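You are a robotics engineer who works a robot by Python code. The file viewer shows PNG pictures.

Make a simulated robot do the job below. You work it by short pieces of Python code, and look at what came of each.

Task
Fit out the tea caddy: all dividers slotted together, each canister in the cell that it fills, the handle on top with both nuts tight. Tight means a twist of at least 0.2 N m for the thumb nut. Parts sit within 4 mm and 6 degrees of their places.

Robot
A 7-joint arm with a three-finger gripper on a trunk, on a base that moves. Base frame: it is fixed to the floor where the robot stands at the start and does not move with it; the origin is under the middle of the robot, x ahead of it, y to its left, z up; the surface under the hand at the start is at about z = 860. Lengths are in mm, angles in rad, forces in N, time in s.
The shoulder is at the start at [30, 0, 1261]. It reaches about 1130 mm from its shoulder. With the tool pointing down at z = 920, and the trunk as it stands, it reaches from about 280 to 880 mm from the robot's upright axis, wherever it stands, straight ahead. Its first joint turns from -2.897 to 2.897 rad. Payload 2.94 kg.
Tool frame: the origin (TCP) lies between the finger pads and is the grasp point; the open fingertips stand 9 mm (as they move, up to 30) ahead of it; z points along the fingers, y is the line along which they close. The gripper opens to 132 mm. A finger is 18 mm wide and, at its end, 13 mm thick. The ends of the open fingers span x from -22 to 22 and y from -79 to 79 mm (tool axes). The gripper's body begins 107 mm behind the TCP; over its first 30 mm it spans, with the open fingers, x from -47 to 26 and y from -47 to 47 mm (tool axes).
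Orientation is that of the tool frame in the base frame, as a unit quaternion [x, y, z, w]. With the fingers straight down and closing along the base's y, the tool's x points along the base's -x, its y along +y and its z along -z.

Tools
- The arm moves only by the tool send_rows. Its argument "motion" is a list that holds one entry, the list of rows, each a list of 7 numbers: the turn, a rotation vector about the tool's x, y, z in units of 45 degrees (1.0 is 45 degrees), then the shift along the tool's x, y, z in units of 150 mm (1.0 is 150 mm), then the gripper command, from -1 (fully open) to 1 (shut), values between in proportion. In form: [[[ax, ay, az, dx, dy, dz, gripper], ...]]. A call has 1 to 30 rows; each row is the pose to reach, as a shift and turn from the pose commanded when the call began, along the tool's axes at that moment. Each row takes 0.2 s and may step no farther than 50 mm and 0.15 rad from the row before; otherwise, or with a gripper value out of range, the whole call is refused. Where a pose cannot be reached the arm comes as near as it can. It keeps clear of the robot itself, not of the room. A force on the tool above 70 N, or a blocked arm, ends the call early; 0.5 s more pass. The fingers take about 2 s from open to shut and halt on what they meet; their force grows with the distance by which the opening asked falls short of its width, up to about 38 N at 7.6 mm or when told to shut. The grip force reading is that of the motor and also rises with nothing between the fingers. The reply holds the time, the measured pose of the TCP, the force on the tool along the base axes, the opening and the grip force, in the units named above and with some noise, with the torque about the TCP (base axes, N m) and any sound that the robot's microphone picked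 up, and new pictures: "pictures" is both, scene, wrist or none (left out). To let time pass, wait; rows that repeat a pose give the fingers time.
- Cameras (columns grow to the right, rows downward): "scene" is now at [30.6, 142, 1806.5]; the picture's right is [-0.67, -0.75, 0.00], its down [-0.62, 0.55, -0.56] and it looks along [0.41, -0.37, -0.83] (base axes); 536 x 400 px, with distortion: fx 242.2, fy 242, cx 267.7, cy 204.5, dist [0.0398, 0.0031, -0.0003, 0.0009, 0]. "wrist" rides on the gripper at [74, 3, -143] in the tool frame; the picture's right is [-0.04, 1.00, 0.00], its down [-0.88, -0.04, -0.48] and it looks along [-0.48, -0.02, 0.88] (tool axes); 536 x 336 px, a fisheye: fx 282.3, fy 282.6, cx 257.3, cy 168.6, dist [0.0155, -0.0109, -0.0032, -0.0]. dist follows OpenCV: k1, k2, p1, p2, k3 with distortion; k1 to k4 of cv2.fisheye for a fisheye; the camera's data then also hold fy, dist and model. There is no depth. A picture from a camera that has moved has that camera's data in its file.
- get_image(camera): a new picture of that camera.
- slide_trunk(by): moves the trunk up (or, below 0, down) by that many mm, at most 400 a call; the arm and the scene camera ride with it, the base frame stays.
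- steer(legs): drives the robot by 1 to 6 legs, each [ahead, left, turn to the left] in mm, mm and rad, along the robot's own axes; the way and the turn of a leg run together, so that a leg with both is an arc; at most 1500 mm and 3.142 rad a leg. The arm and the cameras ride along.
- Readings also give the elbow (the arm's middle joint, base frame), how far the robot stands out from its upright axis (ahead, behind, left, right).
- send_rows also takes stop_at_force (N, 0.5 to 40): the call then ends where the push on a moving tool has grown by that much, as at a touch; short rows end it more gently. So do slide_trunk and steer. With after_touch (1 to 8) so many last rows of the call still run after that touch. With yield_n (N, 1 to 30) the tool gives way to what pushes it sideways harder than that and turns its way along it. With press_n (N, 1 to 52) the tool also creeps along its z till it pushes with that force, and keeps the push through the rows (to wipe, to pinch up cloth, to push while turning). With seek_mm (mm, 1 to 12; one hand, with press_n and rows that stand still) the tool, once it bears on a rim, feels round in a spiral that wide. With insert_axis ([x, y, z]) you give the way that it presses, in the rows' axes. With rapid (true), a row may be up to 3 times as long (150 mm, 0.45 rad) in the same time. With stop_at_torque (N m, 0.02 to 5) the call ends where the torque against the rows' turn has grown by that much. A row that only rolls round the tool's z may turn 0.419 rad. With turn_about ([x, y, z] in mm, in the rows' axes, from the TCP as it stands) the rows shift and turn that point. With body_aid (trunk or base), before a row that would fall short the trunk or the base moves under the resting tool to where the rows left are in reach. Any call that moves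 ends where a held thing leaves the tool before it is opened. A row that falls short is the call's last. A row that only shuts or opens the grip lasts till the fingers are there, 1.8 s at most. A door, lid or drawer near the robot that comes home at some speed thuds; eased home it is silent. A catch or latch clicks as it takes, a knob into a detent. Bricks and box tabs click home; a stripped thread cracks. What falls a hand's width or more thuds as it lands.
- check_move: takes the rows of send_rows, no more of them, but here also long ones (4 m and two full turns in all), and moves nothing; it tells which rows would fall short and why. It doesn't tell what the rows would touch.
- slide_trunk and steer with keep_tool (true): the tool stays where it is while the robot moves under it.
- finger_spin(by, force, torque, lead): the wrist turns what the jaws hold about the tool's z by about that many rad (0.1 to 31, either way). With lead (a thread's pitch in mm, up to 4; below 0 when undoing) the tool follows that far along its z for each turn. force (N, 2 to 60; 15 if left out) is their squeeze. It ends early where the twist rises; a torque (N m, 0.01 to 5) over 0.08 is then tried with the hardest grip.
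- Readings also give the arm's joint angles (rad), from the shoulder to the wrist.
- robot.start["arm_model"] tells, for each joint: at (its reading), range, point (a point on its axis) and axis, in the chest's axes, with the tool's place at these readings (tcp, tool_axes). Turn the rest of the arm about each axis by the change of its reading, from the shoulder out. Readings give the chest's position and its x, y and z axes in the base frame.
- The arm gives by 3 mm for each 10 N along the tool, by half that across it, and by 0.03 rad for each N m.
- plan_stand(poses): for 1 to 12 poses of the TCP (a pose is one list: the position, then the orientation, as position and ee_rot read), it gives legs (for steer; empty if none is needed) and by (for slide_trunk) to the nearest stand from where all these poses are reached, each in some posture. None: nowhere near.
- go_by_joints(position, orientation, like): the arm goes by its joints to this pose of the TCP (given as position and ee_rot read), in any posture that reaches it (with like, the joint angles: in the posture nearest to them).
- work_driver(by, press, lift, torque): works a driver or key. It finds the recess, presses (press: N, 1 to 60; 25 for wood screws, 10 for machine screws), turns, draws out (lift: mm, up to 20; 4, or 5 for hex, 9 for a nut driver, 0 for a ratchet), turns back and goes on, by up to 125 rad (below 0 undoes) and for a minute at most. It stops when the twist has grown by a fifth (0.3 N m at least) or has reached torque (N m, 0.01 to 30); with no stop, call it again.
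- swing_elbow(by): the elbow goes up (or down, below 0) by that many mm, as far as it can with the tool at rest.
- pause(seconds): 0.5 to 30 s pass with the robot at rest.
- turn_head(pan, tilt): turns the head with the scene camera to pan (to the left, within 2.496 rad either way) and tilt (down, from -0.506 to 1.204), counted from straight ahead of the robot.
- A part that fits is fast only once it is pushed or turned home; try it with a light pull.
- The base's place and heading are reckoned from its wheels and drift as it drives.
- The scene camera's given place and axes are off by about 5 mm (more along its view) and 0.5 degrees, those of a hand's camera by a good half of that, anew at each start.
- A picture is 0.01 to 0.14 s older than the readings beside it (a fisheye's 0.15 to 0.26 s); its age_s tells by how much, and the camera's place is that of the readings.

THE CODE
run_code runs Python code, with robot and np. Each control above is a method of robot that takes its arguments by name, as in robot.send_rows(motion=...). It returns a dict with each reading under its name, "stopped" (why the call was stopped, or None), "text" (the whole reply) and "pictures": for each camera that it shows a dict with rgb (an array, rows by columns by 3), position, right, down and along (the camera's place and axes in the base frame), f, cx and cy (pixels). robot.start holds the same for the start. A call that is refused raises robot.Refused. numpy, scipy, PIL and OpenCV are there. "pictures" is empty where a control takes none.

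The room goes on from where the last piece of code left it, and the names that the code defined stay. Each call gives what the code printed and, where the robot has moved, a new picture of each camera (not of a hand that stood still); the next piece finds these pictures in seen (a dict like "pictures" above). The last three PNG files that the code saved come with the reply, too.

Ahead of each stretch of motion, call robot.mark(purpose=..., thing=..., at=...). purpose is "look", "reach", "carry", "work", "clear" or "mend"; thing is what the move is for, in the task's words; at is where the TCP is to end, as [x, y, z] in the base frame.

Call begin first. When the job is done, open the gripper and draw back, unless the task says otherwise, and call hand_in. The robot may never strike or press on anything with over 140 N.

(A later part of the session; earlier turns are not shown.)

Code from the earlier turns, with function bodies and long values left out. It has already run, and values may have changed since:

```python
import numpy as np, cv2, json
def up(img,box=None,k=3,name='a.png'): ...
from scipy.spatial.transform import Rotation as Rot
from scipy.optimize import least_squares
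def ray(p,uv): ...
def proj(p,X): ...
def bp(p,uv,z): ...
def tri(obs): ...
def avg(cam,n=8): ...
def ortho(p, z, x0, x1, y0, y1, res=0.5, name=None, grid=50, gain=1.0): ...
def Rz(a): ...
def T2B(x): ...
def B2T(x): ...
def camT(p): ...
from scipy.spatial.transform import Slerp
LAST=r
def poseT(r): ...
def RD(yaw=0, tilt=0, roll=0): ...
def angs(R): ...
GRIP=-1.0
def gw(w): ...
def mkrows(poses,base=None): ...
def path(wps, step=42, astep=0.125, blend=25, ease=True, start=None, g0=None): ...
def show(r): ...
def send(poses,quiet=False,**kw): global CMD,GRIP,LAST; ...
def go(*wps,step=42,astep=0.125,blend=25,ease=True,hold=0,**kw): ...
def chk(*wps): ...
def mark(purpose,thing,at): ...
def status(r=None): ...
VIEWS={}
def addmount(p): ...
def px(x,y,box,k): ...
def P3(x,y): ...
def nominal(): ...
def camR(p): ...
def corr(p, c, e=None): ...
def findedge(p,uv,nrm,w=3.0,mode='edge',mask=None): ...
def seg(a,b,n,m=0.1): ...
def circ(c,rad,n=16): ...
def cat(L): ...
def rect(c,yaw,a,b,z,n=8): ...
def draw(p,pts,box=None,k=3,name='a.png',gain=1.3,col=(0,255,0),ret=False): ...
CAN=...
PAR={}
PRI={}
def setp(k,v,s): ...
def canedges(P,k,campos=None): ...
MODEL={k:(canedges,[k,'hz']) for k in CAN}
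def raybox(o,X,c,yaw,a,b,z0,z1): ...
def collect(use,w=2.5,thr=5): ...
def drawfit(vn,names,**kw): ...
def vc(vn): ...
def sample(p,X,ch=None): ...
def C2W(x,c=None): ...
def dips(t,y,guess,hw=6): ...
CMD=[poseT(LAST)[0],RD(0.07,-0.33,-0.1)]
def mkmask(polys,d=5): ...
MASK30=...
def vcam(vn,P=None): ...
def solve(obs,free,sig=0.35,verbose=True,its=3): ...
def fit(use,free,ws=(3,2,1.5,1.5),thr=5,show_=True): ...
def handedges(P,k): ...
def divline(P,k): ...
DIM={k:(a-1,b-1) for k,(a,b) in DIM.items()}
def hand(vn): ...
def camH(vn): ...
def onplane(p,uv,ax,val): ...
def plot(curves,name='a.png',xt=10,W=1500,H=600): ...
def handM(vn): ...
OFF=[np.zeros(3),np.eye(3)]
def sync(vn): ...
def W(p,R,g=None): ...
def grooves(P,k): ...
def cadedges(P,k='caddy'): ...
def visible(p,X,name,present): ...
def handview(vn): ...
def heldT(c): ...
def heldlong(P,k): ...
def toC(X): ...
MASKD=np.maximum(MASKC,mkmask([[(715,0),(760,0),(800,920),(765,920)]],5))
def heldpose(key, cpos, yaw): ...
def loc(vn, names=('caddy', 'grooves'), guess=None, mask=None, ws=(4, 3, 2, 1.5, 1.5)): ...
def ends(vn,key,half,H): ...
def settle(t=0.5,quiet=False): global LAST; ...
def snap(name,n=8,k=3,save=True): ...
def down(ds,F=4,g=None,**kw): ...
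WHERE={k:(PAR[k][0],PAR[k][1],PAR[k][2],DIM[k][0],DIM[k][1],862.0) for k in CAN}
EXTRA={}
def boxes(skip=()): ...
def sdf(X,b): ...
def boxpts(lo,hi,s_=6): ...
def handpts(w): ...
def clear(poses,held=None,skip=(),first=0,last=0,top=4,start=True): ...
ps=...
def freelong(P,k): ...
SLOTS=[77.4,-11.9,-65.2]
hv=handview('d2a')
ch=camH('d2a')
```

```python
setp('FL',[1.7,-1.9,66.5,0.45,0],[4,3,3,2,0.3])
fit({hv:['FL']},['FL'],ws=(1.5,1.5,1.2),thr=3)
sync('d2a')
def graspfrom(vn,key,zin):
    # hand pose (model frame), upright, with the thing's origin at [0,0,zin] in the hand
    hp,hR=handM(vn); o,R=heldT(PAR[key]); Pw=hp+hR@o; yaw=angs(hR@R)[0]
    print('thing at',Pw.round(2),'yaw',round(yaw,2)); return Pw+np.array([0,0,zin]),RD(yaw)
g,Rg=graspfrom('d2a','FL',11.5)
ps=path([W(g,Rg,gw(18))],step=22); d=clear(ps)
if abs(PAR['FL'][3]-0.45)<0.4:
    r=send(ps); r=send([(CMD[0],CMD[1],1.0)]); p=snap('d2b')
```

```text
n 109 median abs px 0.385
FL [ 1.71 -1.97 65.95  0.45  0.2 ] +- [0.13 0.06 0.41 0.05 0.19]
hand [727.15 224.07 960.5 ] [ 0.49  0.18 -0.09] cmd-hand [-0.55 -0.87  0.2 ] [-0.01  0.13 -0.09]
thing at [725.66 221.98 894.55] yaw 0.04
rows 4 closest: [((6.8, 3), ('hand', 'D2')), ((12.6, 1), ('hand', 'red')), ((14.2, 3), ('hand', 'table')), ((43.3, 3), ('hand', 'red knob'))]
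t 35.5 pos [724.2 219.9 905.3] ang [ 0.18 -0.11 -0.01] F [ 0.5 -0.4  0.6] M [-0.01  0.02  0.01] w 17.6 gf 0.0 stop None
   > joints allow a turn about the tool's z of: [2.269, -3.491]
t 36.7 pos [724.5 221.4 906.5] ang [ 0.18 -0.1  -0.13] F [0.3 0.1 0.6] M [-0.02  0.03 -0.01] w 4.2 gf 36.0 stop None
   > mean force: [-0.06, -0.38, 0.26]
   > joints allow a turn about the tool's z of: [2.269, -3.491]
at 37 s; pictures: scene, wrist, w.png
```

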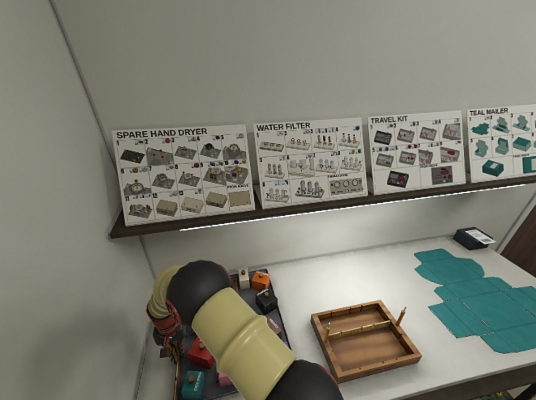

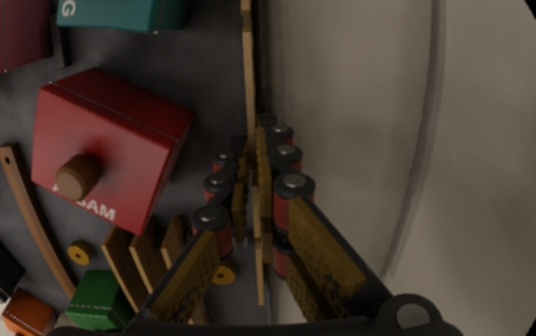

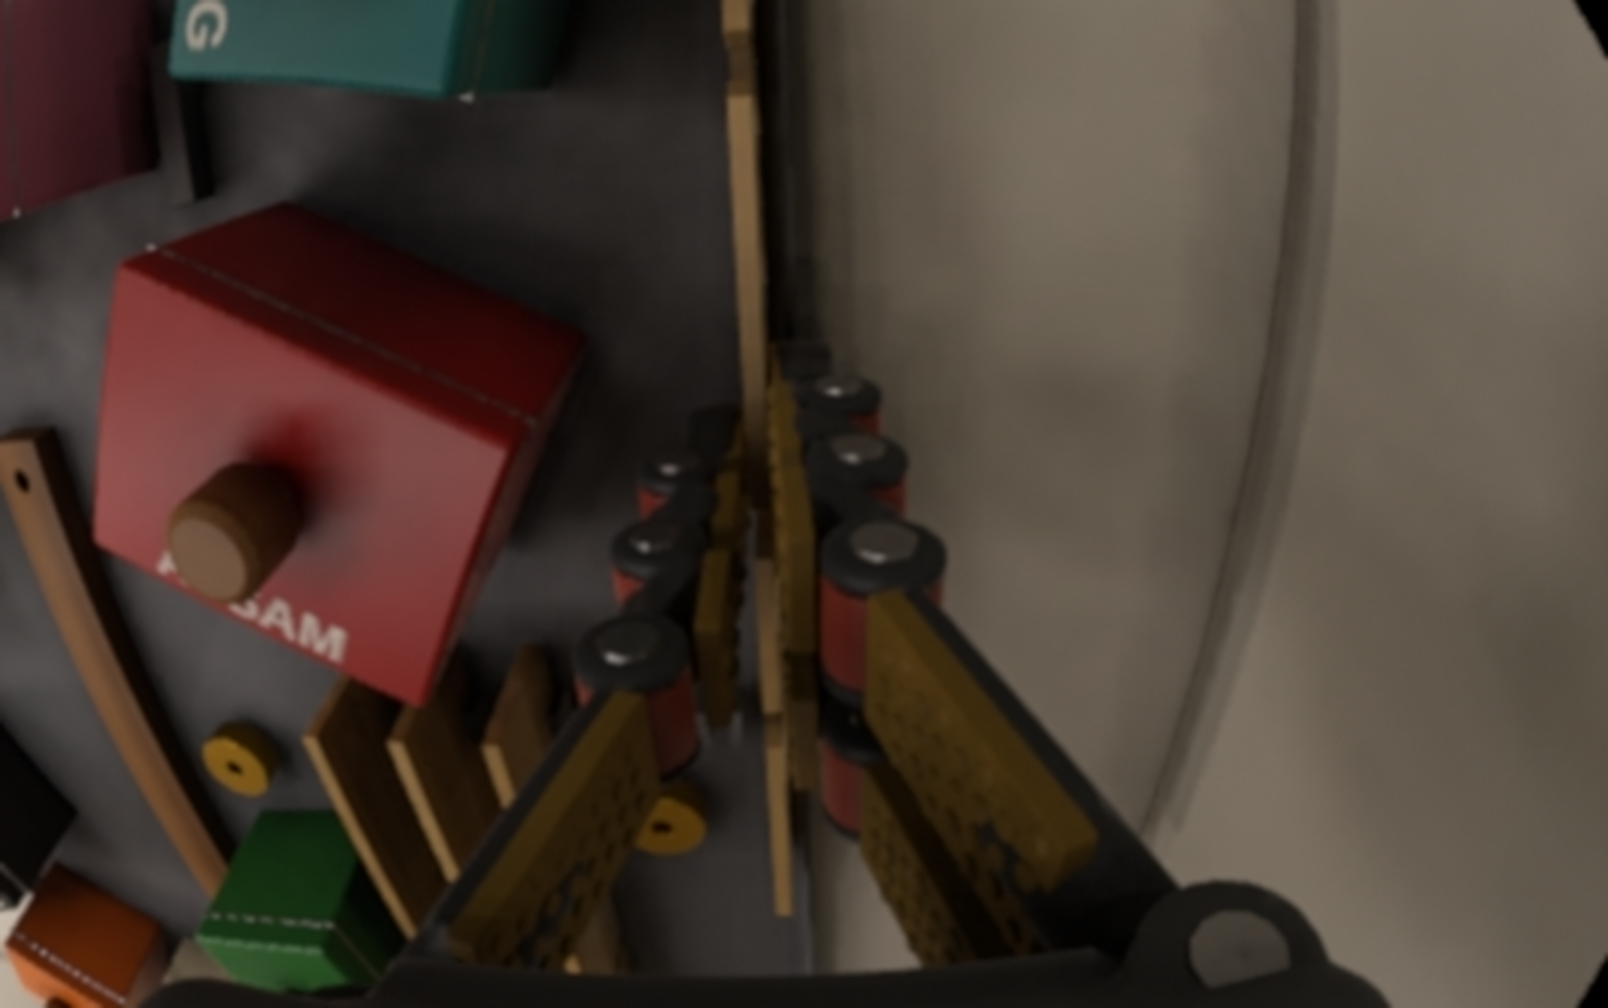

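```python
setp('HL',[0.5,-0.05,10,-0.05,-0.1],[3,3,3,2,0.3]); fit({handview('d2b'):['HL']},['HL'],ws=(2,1.5,1.5),thr=3)
del EXTRA['D2']; EXTRA['D1']=(PAR['caddy'][0]+23.85,PAR['caddy'][1],0,4,289,872,903)
held=boxpts([-145,-2,10],[145,2,41],5)
c0_=CMD[0].copy()
OFF[0]=np.array([0.3,0.8,0.5]); OFF[1]=np.eye(3)
tp,tR=heldpose('HL',[-35.8,0,30+8],-90)
ps=path([(c0_+[0,0,55],CMD[1]),W([715,200,1003],RD(-3)),W([620,20,1008],RD(-55)),W([560,-150,1008],RD(-88)),W([560,-400,1000],RD(-90)),W([585,-472,985],RD(-90)),W(tp,tR)],step=42,blend=25)
d=clear(ps,held,first=2,top=6)
if d>6:
    mark('carry','second long divider',heldpose('HL',[-35.8,0,-6],-90)[0])
    r=send(ps); settle(); p=snap('d2c',save=False); loc('d2c',mask=MASKD); fit({handview('d2c'):['HL']},['HL'],ws=(2,1.5)); ends('d2c','HL',145,30); sync('d2c')
    drawfit('d2c',['caddy','grooves'],name='w.png')
```

```text
n 71 median abs px 0.234
HL [ 0.05 -0.25  9.6   0.05 -0.11] +- [0.1  0.05 0.41 0.04 0.21]
rows 25 closest: [((6.4, 24), ('held', 'wall R')), ((6.9, 24), ('held', 'wall L')), ((20.2, 2), ('held', 'teal')), ((21.3, 4), ('held', 'red knob')), ((21.3, 4), ('held', 'teal knob')), ((24.0, 8), ('held', 'pink knob'))]
t 42.8 pos [ 603.5 -471.7  955.4] ang [-90.15   0.13   0.34] F [ 0.1 -0.5  0.1] M [-0.02  0.01  0.  ] w 4.2 gf 35.6 stop None
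   > joints allow a turn about the tool's z of: [2.094, -3.84]
t 43.3 pos [ 603.5 -471.9  955.3] ang [-90.15  -0.04   0.32] F [0.3 0.2 0. ] M [-0.    0.02  0.02] w 4.2 gf 35.5 stop None
   > mean force: [-0.33, 0.27, -0.17]
n 185 median abs px 0.098
e_d2c [ 0.42 -1.39 -0.04 -4.31 -0.12 -1.32] +- [0.33 0.18 0.13 0.79 1.26 0.48]
n 71 median abs px 0.121
HL [ 0.01  0.05  9.59  0.12 -0.01] +- [0.1  0.04 0.41 0.03 0.21]
bottom ends in caddy frame [[-33.45, 143.15, 6.34], [-35.39, -146.84, 7.48]] mid [-34.42  -1.85   6.91]
hand [ 603.88 -473.88  955.58] [-90.22   0.21   0.33] cmd-hand [-0.55  2.44  1.6 ] [0.32 0.33 0.32]
at 43 s; pictures: scene, wrist, w.png
```

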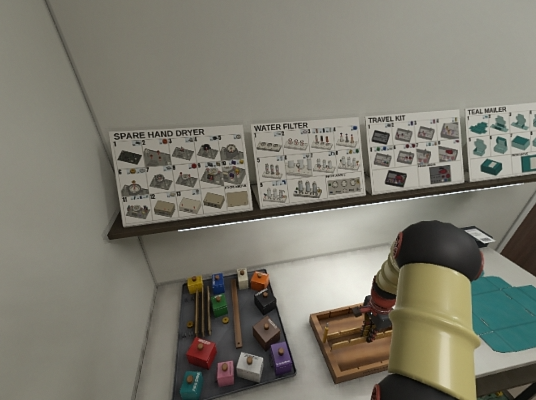

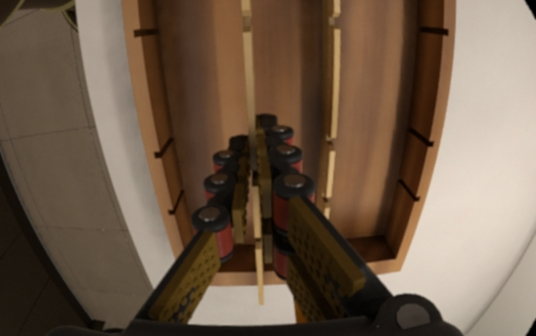

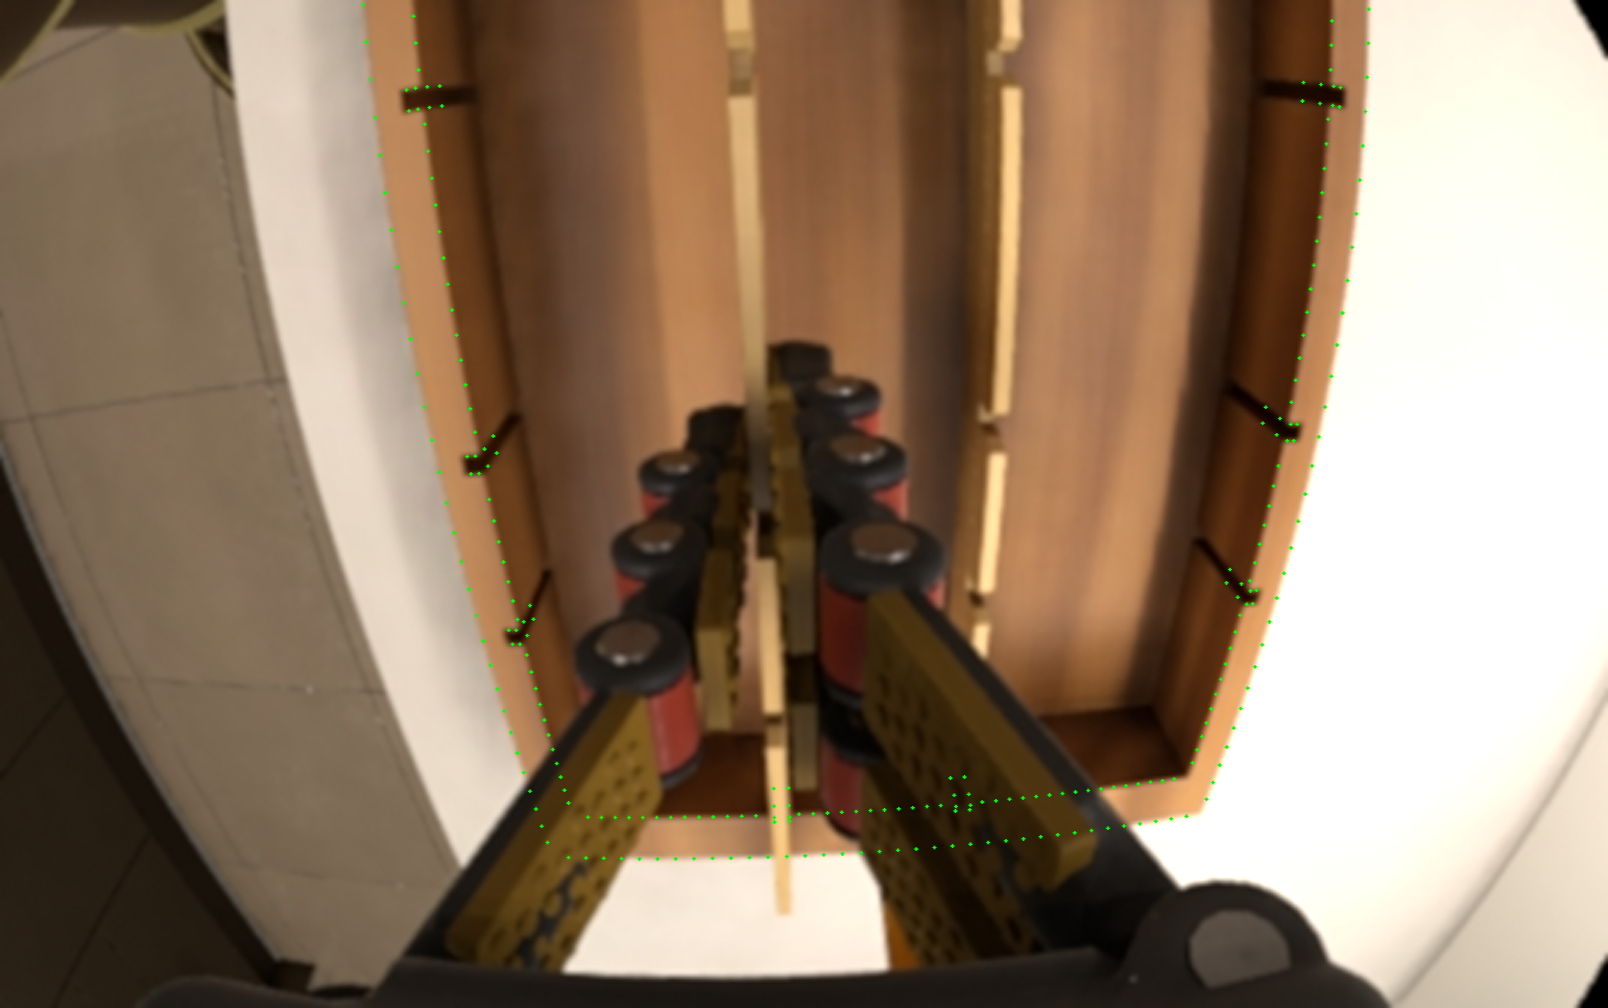

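```python
tp,tR=heldpose('HL',[-35.8,0,30+3],-90)
r=send([W(tp,tR,1.0)]); settle()
p=snap('d2d',save=False); loc('d2d',mask=MASKD,ws=(2.5,2,1.5,1.5)); fit({handview('d2d'):['HL']},['HL'],ws=(2,1.5)); E=ends('d2d','HL',145,30); sync('d2d')
if np.abs(E[:,0]+35.8).max()<0.4 and abs(E[:,1].mean())<0.6:
    r=down([2]*5+[4]*6+[2]*6,5)
```

```text
t 44.0 pos [ 603.7 -469.3  952.9] ang [-89.83  -0.38  -0.28] F [ 0.1 -0.7  0.4] M [ 0.1  -0.01 -0.03] w 4.2 gf 35.5 stop None
   > joints allow a turn about the tool's z of: [2.094, -3.84]
t 44.5 pos [ 603.7 -469.2  952.9] ang [-89.67  -0.29  -0.36] F [ 0.  -0.1  1.1] M [ 0.07  0.01 -0.01] w 4.2 gf 35.7 stop None
   > mean force: [0.42, -0.64, 0.37]
n 187 median abs px 0.1
e_d2d [-1.72 -1.84 -1.12 -2.96 -2.74 -1.6 ] +- [0.32 0.17 0.12 0.76 1.24 0.47]
n 72 median abs px 0.153
HL [-0.01  0.06  9.7   0.1   0.01] +- [0.1  0.04 0.42 0.03 0.21]
bottom ends in caddy frame [[-36.72, 145.8, 3.52], [-36.18, -144.2, 2.88]] mid [-36.45   0.8    3.2 ]
hand [ 602.21 -471.45  951.98] [-89.76  -0.12  -0.2 ] cmd-hand [-0.04  1.69  1.29] [0.21 0.13 0.23]
at 44 s; pictures: scene, wrist
```

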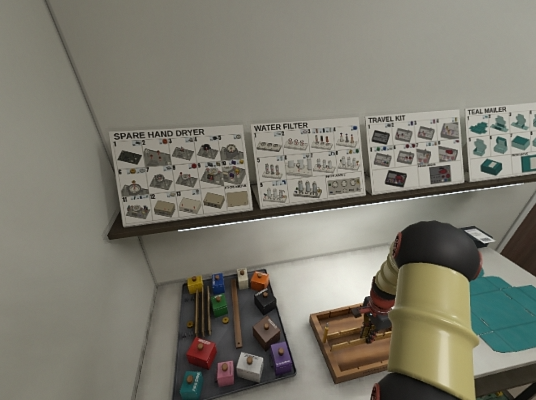

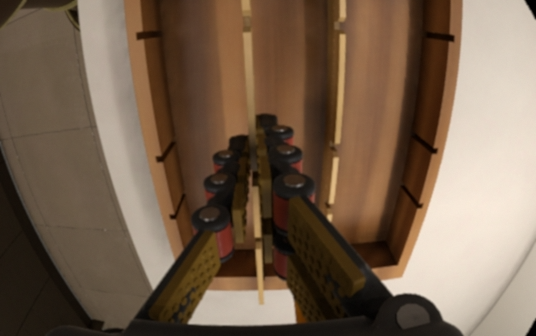

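```python
tp,tR=heldpose('HL',[-35.8,0,30+2.5],-90)
p0,R,_=W(tp,tR)
r=send([(p0+np.array([0,0,-d]),R,1.0) for d in np.cumsum([0,0.5,1.5]+[2]*4+[4]*6+[2]*6)],stop_at_force=5)
p=snap('d2e'); loc('d2e',mask=MASKD,guess=poseT(LAST)[0]+[0,-2,-.8],ws=(3,2,1.5,1.5)); fit({handview('d2e'):['HL']},['HL'],ws=(2,1.5)); ends('d2e','HL',145,30)
```

```text
t 47.3 pos [ 602.9 -470.4  933.5] ang [-89.58  -0.52  -0.46] F [1.4 1.9 0.2] M [0.29 0.   0.03] w 4.2 gf 35.4 stop stopped in row 11: the force on the tool changed by as much as was asked; the commanded pose now lies on the row's line, as far along as the tool got
   > joints allow a turn about the tool's z of: [2.094, -3.84]
   > stopped in row 11: the force on the tool changed by as much as was asked; the commanded pose now lies on the row's line, as far along as the tool got
n 190 median abs px 0.087
e_d2e [-0.48 -2.04 -1.5  -3.32 -4.45 -2.32] +- [0.27 0.14 0.11 0.68 1.11 0.46]
n 59 median abs px 0.173
HL [ 0.56  0.18  8.4  -0.04 -0.06] +- [0.13 0.05 0.75 0.04 0.28]
bottom ends in caddy frame [[-36.41, 145.04, -14.57], [-34.92, -144.96, -15.96]] mid [-35.67   0.04 -15.27]
at 47 s; pictures: scene, wrist, w.png
```

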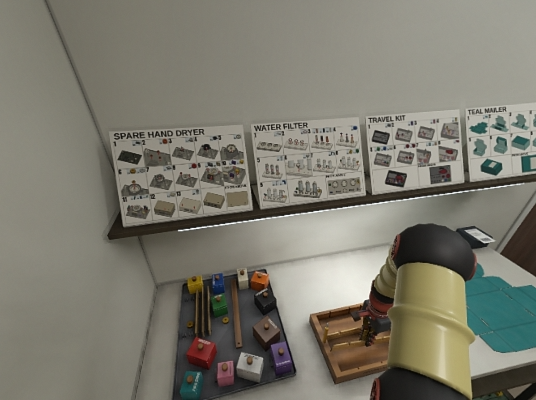

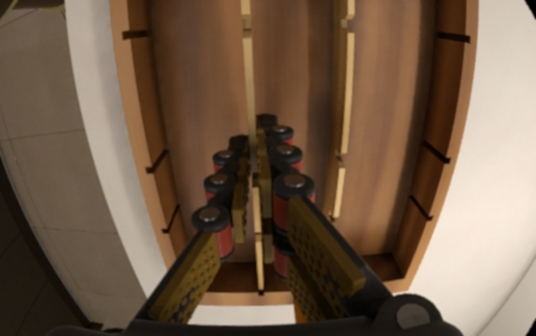

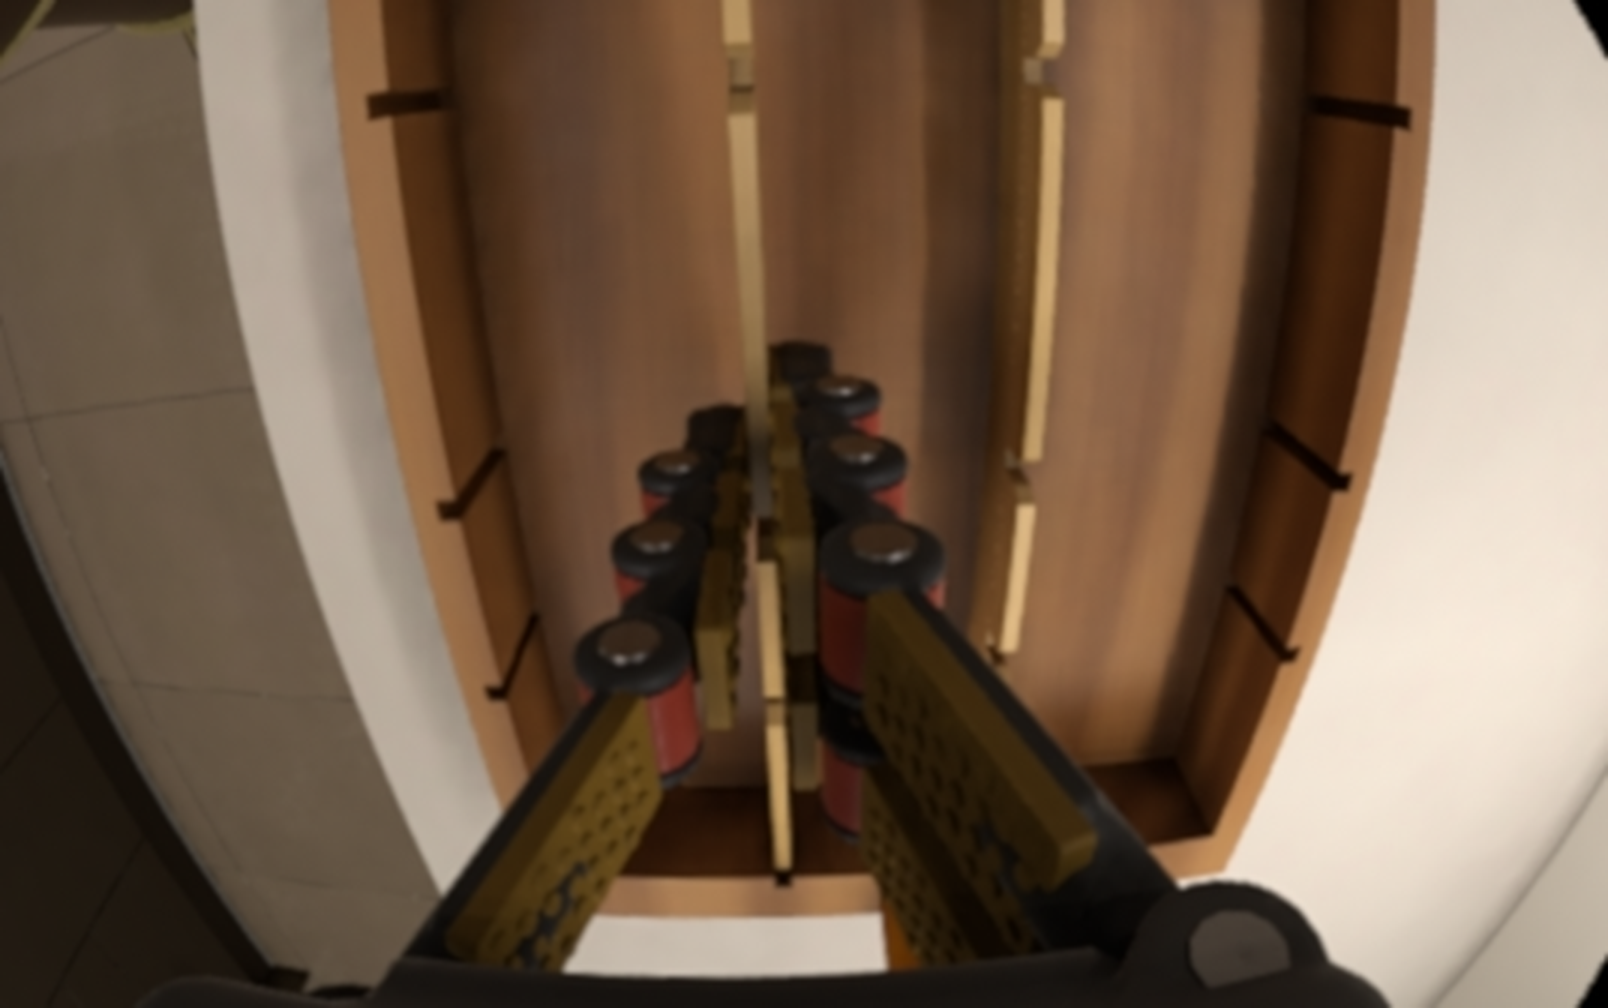

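```python
ch=camH('d2e')
uvs=[(739,44),(742,113),(765,519),(767,561),(774,698),(775,712),(782,870)]
xs=np.array([77.4+5.8,77.4-5.8,-11.9+5.8,-11.9-5.8,-65.2+5.8,-65.2-5.8,-142.2])
def f(x):
    o,R=heldT(x); X=o+np.c_[xs,0*xs,0*xs]@R.T
    return (proj(ch,X)-np.array([P3(*u) for u in uvs]))[[0,1,2,3,4,6]].ravel()
s_=least_squares(f,[0,0,9,0,6]); print(s_.x,s_.fun.round(2))
setp('HL',s_.x,[3,3,3,2,3]); fit({'Hd2e':['HL']},['HL'],ws=(1.5,1.5,1.2)); ends('d2e','HL',144.5,30); ends('d2e','HL',144.5,0)
drawfit('Hd2e',['HL'],box=(200,0,320,336),k=4,name='a.png',gain=1.3)
up(avg('scene',16)['rgb'],(300,290,400,390),10,'s.png')
```

```text
[-2.24876185  0.32360663  8.8353579   0.24118095  7.43456894] [ 0.06 -0.47  0.26  0.56 -0.39 -0.51 -0.24  0.57 -0.11 -0.27  0.47  0.11]
n 71 median abs px 0.246
HL [-2.12  0.17  9.61  0.17  7.37] +- [0.09 0.05 0.62 0.04 0.28]
bottom ends in caddy frame [[-35.81, 144.44, 3.15], [-35.55, -141.95, -35.58]] mid [-35.68   1.24 -16.22]
bottom ends in caddy frame [[-35.7, 140.42, 32.88], [-35.44, -145.97, -5.85]] mid [-35.57  -2.78  13.51]
at 47 s; pictures: a.png, s.png
```

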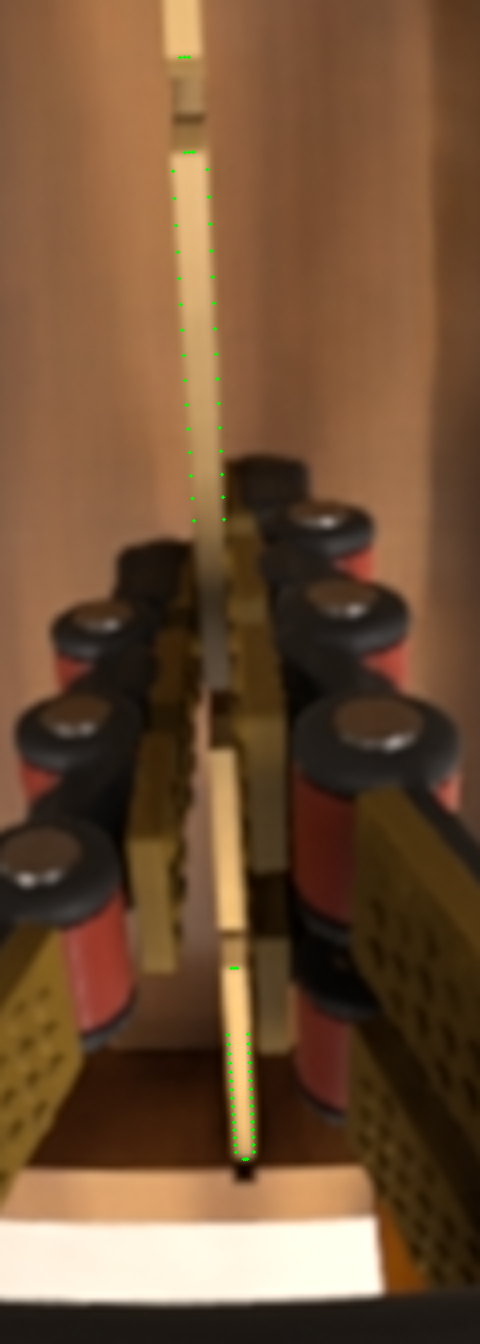

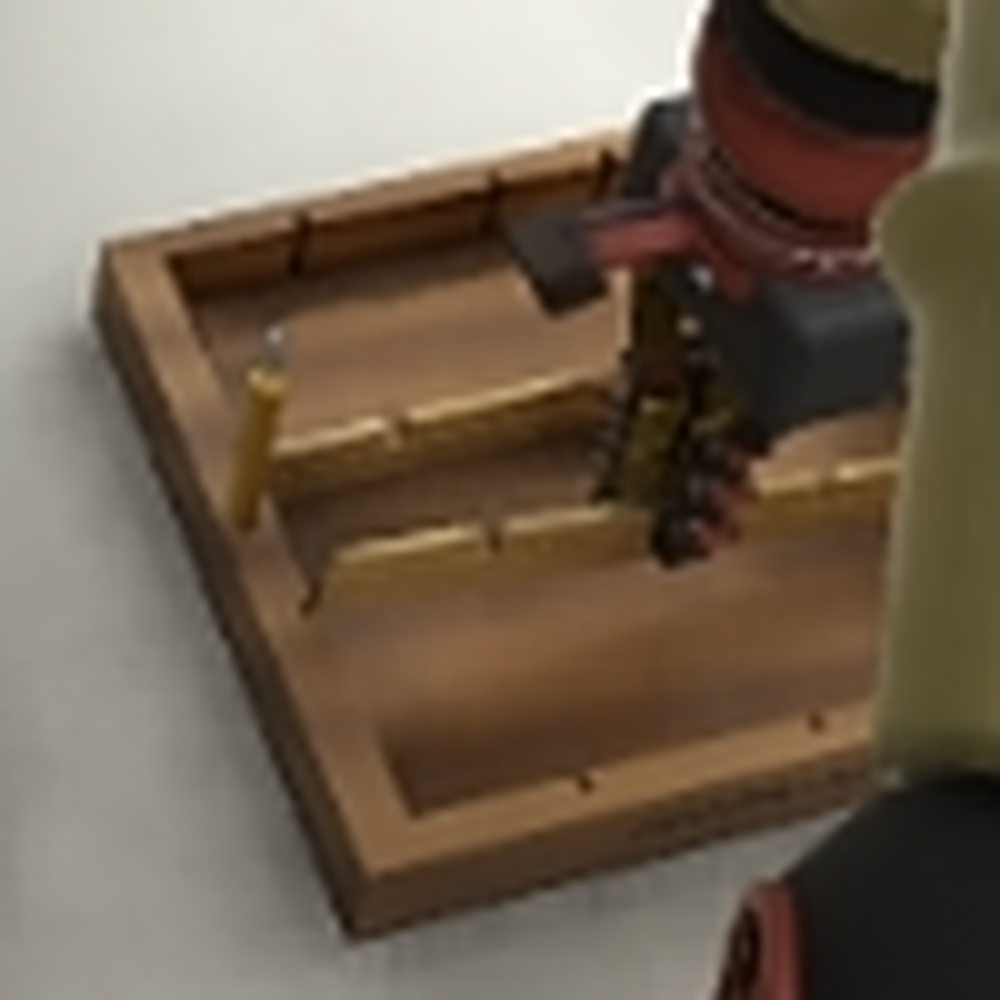

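```python
HD=33.0
def heldpose2(key,cbot,yaw,pitch,H):
    # put the middle of the held thing's bottom edge at cbot; pitch>0: the -x end is lower
    o,R=heldT(PAR[key]); Rw=RD(yaw+PAR['caddy'][2])@Rot.from_euler('y',np.radians(pitch)).as_matrix(); hR=Rw@R.T
    return C2W(cbot)[0]-hR@(o+R@[0,0,H]),hR
sync('d2e')
E=ends('d2e','HL',145,HD)
mark('mend','second long divider',heldpose2('HL',[-35.8,0,-39],-90,0,HD)[0])
ps=[W(*heldpose2('HL',[-35.8,v,z],-90,pt,HD),1.0) for v,z,pt in[(1.5,-15,6.8),(0.9,-9,4.7),(0.4,-4,2.9),(0.05,-0.7,1.5)]]
for q in ps: print(q[0].round(1),angs(q[1]).round(2))
r=send(ps); settle()
p=snap('d2f'); loc('d2f',mask=MASKD,ws=(3,2,1.5,1.5)); PRI['HL'][:]=PAR['HL']; fit({handview('d2f'):['HL']},['HL'],ws=(2,1.5)); E=ends('d2f','HL',145,HD); sync('d2f')
```

```text
hand [ 602.87 -472.89  932.22] [-89.71  -0.33  -0.21] cmd-hand [0.03 2.48 1.28] [0.19 0.25 0.13]
bottom ends in caddy frame [[-35.82, 145.34, 0.24], [-35.56, -142.05, -38.62]] mid [-35.69   1.65 -19.19]
[ 602.6 -469.9  937.7] [-89.65   0.38  -0.26]
[ 602.6 -468.9  943.8] [-89.64   2.48  -0.26]
[ 602.6 -468.1  948.7] [-89.63   4.28  -0.27]
[ 602.6 -467.4  952. ] [-89.63   5.68  -0.27]
t 49.1 pos [ 601.5 -466.5  951.7] ang [-89.6    5.69   0.11] F [ 0.7  0.8 -0.1] M [-0.01 -0.02  0.09] w 4.2 gf 35.6 stop None
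   > joints allow a turn about the tool's z of: [1.92, -4.189]
t 49.6 pos [ 601.4 -466.5  951.7] ang [-89.6    5.69   0.11] F [0.2 0.5 0.1] M [-0.02 -0.02  0.06] w 4.2 gf 35.9 stop None
   > mean force: [0.48, -0.16, -0.12]
n 184 median abs px 0.086
e_d2f [ 0.11 -1.74 -1.46 -4.17 -2.53 -0.55] +- [0.3  0.15 0.13 0.72 1.17 0.5 ]
n 72 median abs px 0.152
HL [-2.1   0.09  9.26  0.18  7.72] +- [0.1  0.05 0.65 0.03 0.29]
bottom ends in caddy frame [[-36.87, 146.3, 4.06], [-36.03, -143.56, -4.99]] mid [-36.45   1.37  -0.47]
hand [ 601.83 -468.8   950.59] [-89.64   5.93   0.25] cmd-hand [0.81 1.39 1.41] [ 0.25  0.52 -0.04]
at 50 s; pictures: scene, wrist, w.png
```

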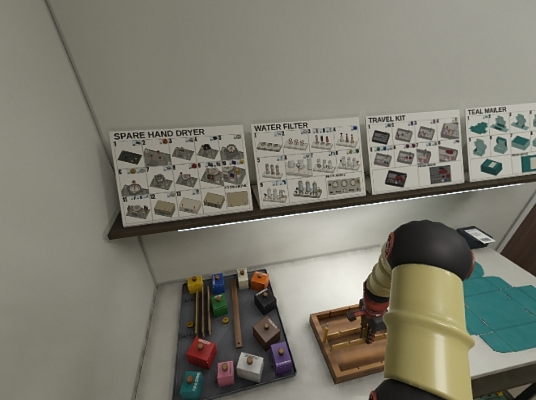

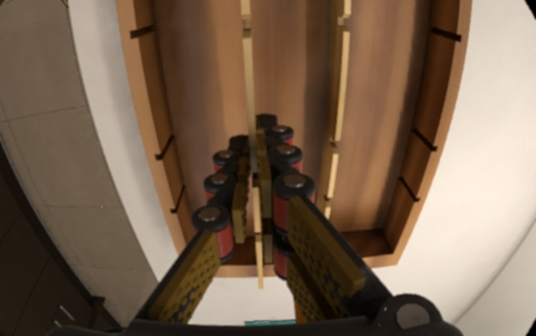

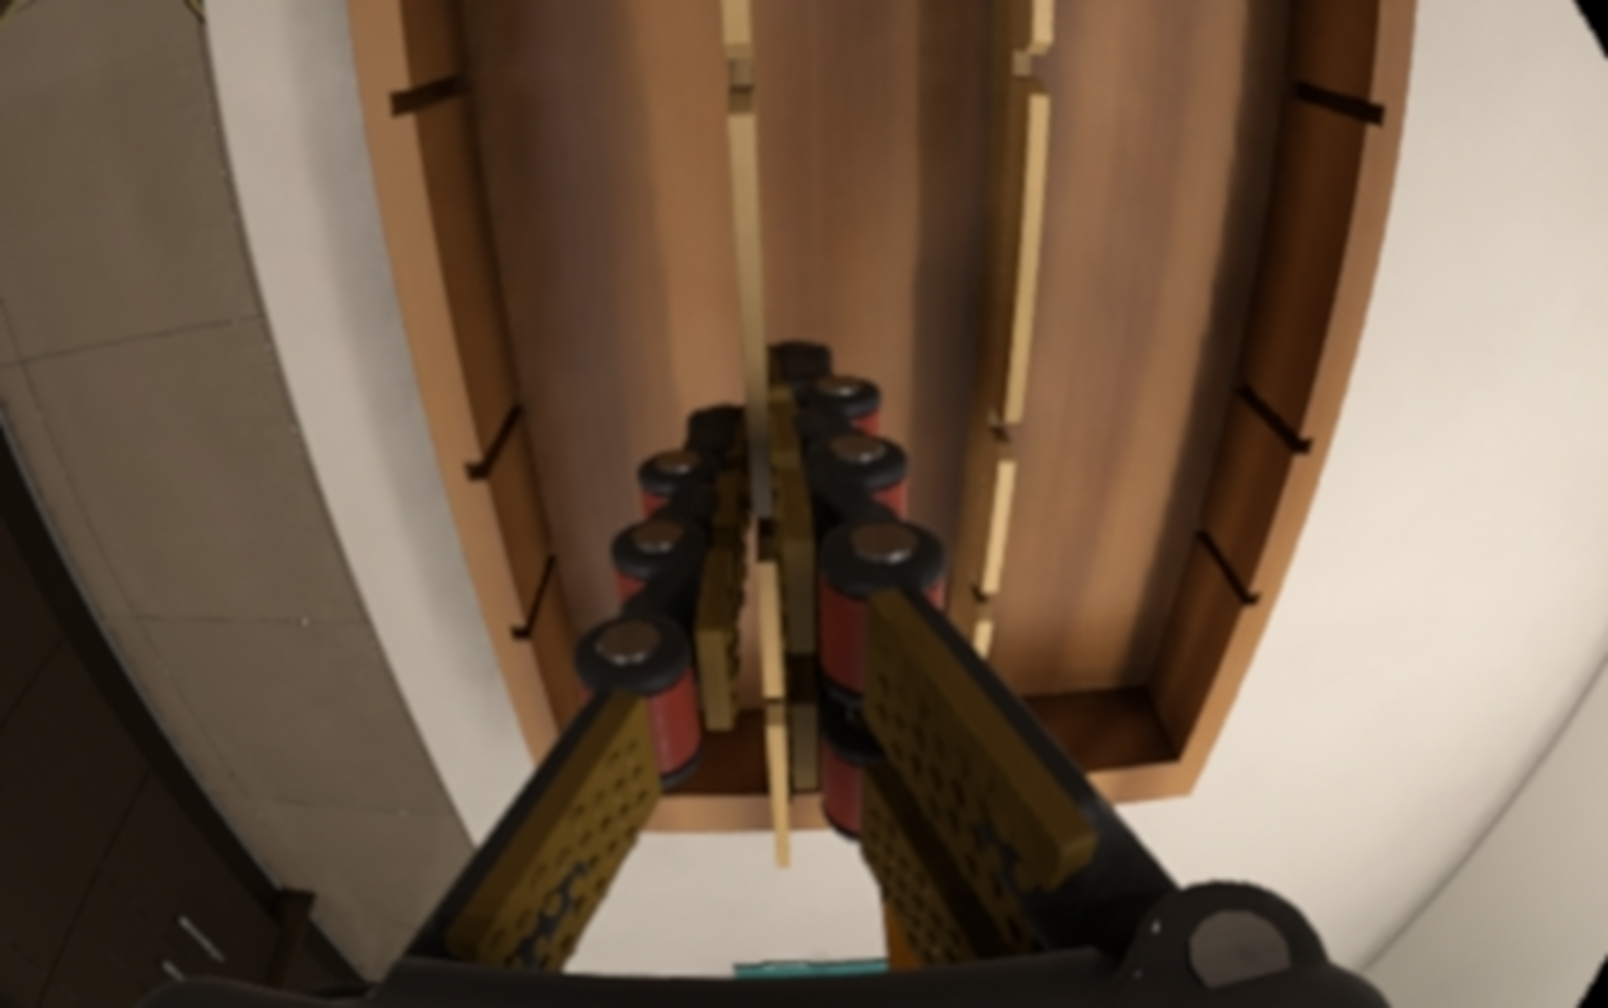

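```python
r=send([W(*heldpose2('HL',[-35.75,0.05,-0.9],-90,1.5,HD),1.0)]); settle()
p=snap('d2g',save=False); loc('d2g',mask=MASKD,ws=(2,1.5,1.5)); fit({handview('d2g'):['HL']},['HL'],ws=(2,1.5)); E=ends('d2g','HL',145,HD); sync('d2g')
```

```text
t 50.1 pos [ 602.9 -468.6  950.4] ang [-89.84   6.2    0.01] F [ 0.6 -0.6 -0.9] M [-0.03 -0.05  0.14] w 4.2 gf 35.8 stop None
   > joints allow a turn about the tool's z of: [1.92, -4.189]
t 50.6 pos [ 602.6 -468.6  950.5] ang [-89.84   6.2    0.01] F [ 1.  -0.1  0.2] M [-0.01 -0.06  0.16] w 4.2 gf 35.3 stop None
   > mean force: [1.24, -0.42, -0.12]
n 186 median abs px 0.089
e_d2g [-0.86 -1.19 -0.96 -2.65 -2.75  0.31] +- [0.3  0.15 0.12 0.71 1.16 0.5 ]
n 72 median abs px 0.11
HL [-2.1   0.09  9.18  0.11  7.78] +- [0.1  0.05 0.64 0.03 0.29]
bottom ends in caddy frame [[-36.3, 144.7, 2.42], [-36.14, -145.21, -4.83]] mid [-36.22  -0.26  -1.2 ]
hand [ 602.13 -470.16  949.76] [-89.84   6.35   0.17] cmd-hand [1.4  1.64 1.79] [0.38 0.71 0.01]
at 51 s; pictures: scene, wrist
```

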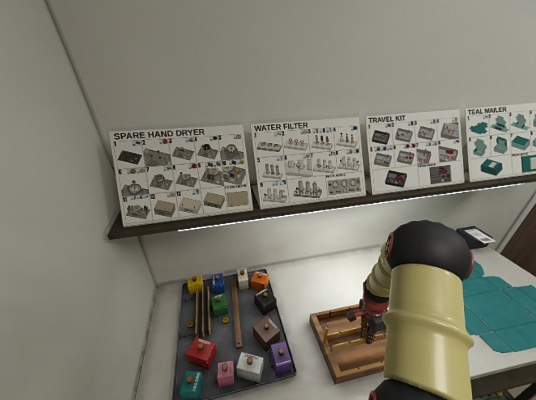

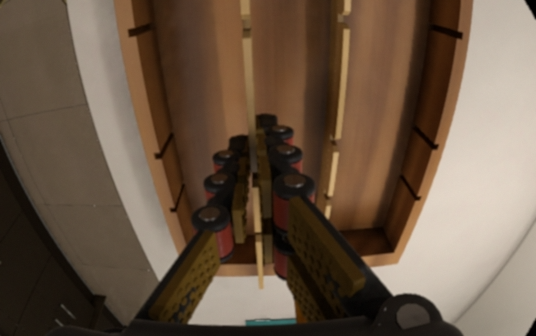

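```python
p0,R=CMD; p0=p0+np.array([0.4,0.1,0])
r=send([(p0+np.array([0,0,-d]),R,1.0) for d in (0,1,2,3,4,5.5)]); settle()
p=snap('d2h',save=False); loc('d2h',mask=MASKD,ws=(2,1.5,1.5)); fit({handview('d2h'):['HL']},['HL'],ws=(2,1.5)); E=ends('d2h','HL',145,HD); sync('d2h')
```

```text
t 52.3 pos [ 601.8 -468.8  947.5] ang [-89.92   5.46   0.02] F [-1.1 -0.6  3.1] M [0.36 0.01 0.17] w 4.2 gf 36.2 stop None
   > joints allow a turn about the tool's z of: [1.92, -4.189]
t 52.8 pos [ 601.9 -468.8  947.2] ang [-89.91   5.64  -0.13] F [-0.1 -0.6  2.2] M [0.34 0.02 0.13] w 4.2 gf 35.2 stop None
   > mean force: [-0.67, -1.22, 3.0]
n 186 median abs px 0.078
e_d2h [-0.13 -1.38 -2.28 -1.91 -2.64  0.95] +- [0.28 0.14 0.12 0.67 1.1  0.49]
n 71 median abs px 0.141
HL [-2.31  0.07  9.18  0.04  8.4 ] +- [0.1  0.05 0.66 0.03 0.29]
bottom ends in caddy frame [[-36.39, 144.93, 0.82], [-36.13, -144.76, -12.6]] mid [-36.26   0.08  -5.89]
hand [ 602.22 -470.4   945.07] [-89.87   5.75   0.02] cmd-hand [1.71 1.98 0.99] [-0.22  0.57  0.06]
at 53 s; pictures: scene, wrist
```

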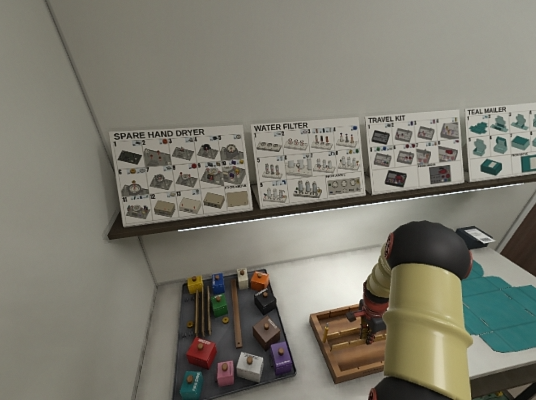

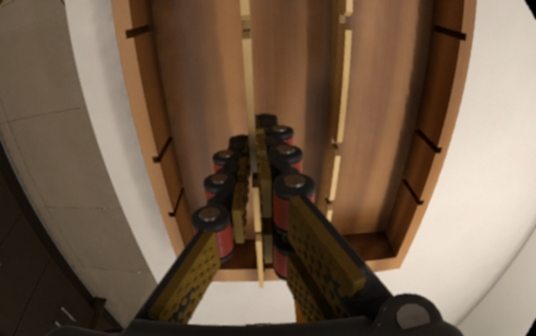

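```python
p0,R=CMD
r=send([(p0+np.array([du,dv,0]),R,1.0) for du,dv in((0.3,-0.2),(0.6,-0.4))]); settle()
p=snap('d2i',save=False); loc('d2i',mask=MASKD,ws=(2,1.5,1.5)); fit({handview('d2i'):['HL']},['HL'],ws=(2,1.5)); E=ends('d2i','HL',145,HD); sync('d2i')
```

```text
t 53.2 pos [ 602.  -468.7  947.1] ang [-89.91   5.64  -0.13] F [-0.3 -1.8  3. ] M [0.35 0.02 0.12] w 4.2 gf 36.0 stop None
   > joints allow a turn about the tool's z of: [1.92, -4.189]
t 53.7 pos [ 602.  -468.6  947.1] ang [-89.91   5.64  -0.13] F [-0.3 -0.5  2.5] M [0.33 0.01 0.15] w 4.2 gf 35.6 stop None
   > mean force: [-0.36, -1.04, 2.36]
n 186 median abs px 0.08
e_d2i [-0.17 -1.35 -2.24 -2.39 -2.93  0.81] +- [0.28 0.14 0.12 0.67 1.1  0.49]
n 71 median abs px 0.133
HL [-2.35  0.09  9.23  0.07  8.39] +- [0.1  0.05 0.66 0.03 0.29]
bottom ends in caddy frame [[-36.24, 145.06, 0.68], [-36.13, -144.64, -12.57]] mid [-36.18   0.21  -5.95]
hand [ 602.27 -470.22  945.05] [-89.88   5.77   0.04] cmd-hand [2.27 1.4  1.  ] [-0.2   0.58  0.06]
at 54 s; pictures: scene, wrist
```

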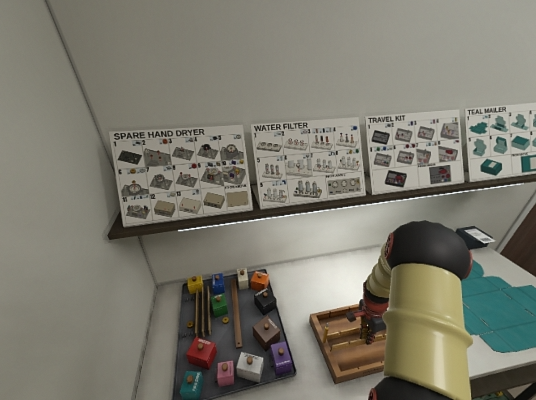

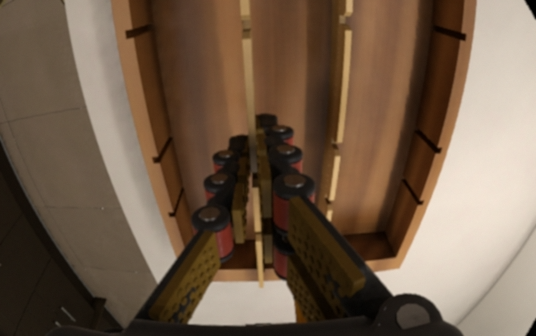

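```python
for i in range(5):
    p0,R=CMD
    r=send([(p0+np.array([0.45,-0.25,0]),R,1.0)])
    F=B2T(r['ft_force']); M=B2T(r['ft_torque'])
    if M[0]<0.2 or np.abs(F[:2]).max()>3.5: break
settle()
p=snap('d2j',save=False); loc('d2j',mask=MASKD,ws=(2,1.5,1.5)); fit({handview('d2j'):['HL']},['HL'],ws=(2,1.5)); E=ends('d2j','HL',145,HD); sync('d2j')
```

```text
t 54.1 pos [ 602.1 -468.6  947.2] ang [-89.91   5.64  -0.13] F [-0.6  0.6  1.6] M [ 0.3  -0.01  0.13] w 4.2 gf 36.3 stop None
   > joints allow a turn about the tool's z of: [1.92, -4.189]
t 55.0 pos [ 603.7 -468.3  945.6] ang [-90.     6.12  -0.07] F [0.5 5.1 0.1] M [ 0.11 -0.02  0.05] w 4.2 gf 35.8 stop None
   > joints allow a turn about the tool's z of: [1.92, -4.189]
t 55.5 pos [ 603.6 -468.3  945.7] ang [-90.     6.12  -0.07] F [0.7 5.2 0.2] M [-0.   -0.04  0.07] w 4.2 gf 35.7 stop None
   > mean force: [1.37, 4.02, 0.2]
n 184 median abs px 0.085
e_d2j [-0.6  -1.98 -0.96 -2.45 -2.49 -0.4 ] +- [0.29 0.15 0.12 0.69 1.14 0.5 ]
n 71 median abs px 0.145
HL [-2.35  0.09  9.25  0.17  8.39] +- [0.1  0.05 0.67 0.03 0.3 ]
bottom ends in caddy frame [[-34.57, 144.34, -0.67], [-35.76, -145.45, -11.43]] mid [-35.16  -0.56  -6.05]
hand [ 603.26 -470.61  944.94] [-90.04   6.26   0.07] cmd-hand [2.18 1.29 1.11] [0.29 0.61 0.22]
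at 56 s; pictures: scene, wrist
```

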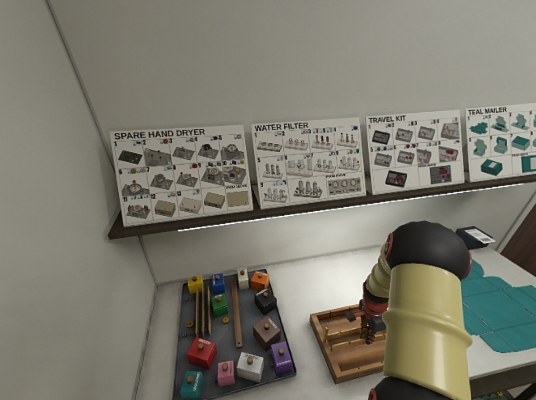

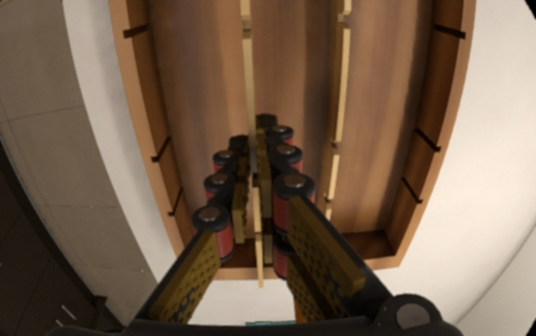

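```python
p0,R=CMD; o,Rh=heldT(PAR['HL']); piv=o+Rh@[0,0,HD]
ps=[]
for d,pt in zip(np.cumsum([2,2,3,3,4,4,4,4,2,2,2,2,2,2]),[.3,.6,1.0,1.4,1.8,2.0]+[2.0]*8):
    R2=R@Rot.from_euler('y',-np.radians(pt)).as_matrix()
    ps.append((p0+R@piv+np.array([-0.3,0.5,-d])-R2@piv,R2,1.0))
print(angs(ps[-1][1]))
mark('carry','second long divider',ps[-3][0])
r=send(ps,stop_at_force=7)
p=snap('d2k'); loc('d2k',mask=MASKD,guess=poseT(LAST)[0]+[0,-2,-.8],ws=(3,2,1.5,1.5)); PRI['HL'][:]=PAR['HL']; fit({handview('d2k'):['HL']},['HL'],ws=(2.5,2,1.5)); E=ends('d2k','HL',145,HD)
```

```text
[-89.73557218   7.96918296  -0.54736346]
t 57.1 pos [ 602.5 -467.7  936.9] ang [-89.82   7.37  -0.36] F [-0.3  2.7  0.4] M [ 0.01 -0.02  0.09] w 4.2 gf 35.5 stop stopped in row 5: the force on the tool changed by as much as was asked; the commanded pose now lies on the row's line, as far along as the tool got
   > joints allow a turn about the tool's z of: [1.745, -4.189]
   > stopped in row 5: the force on the tool changed by as much as was asked; the commanded pose now lies on the row's line, as far along as the tool got
n 186 median abs px 0.08
e_d2k [ 0.65 -1.7  -0.95 -2.69 -3.58  0.34] +- [0.27 0.13 0.11 0.64 1.08 0.5 ]
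n 72 median abs px 0.204
HL [-2.24  0.12  8.99  0.18  8.36] +- [0.1  0.05 0.66 0.04 0.29]
bottom ends in caddy frame [[-34.73, 144.47, -12.43], [-35.05, -145.5, -16.62]] mid [-34.89  -0.51 -14.53]
at 57 s; pictures: scene, wrist, w.png
```

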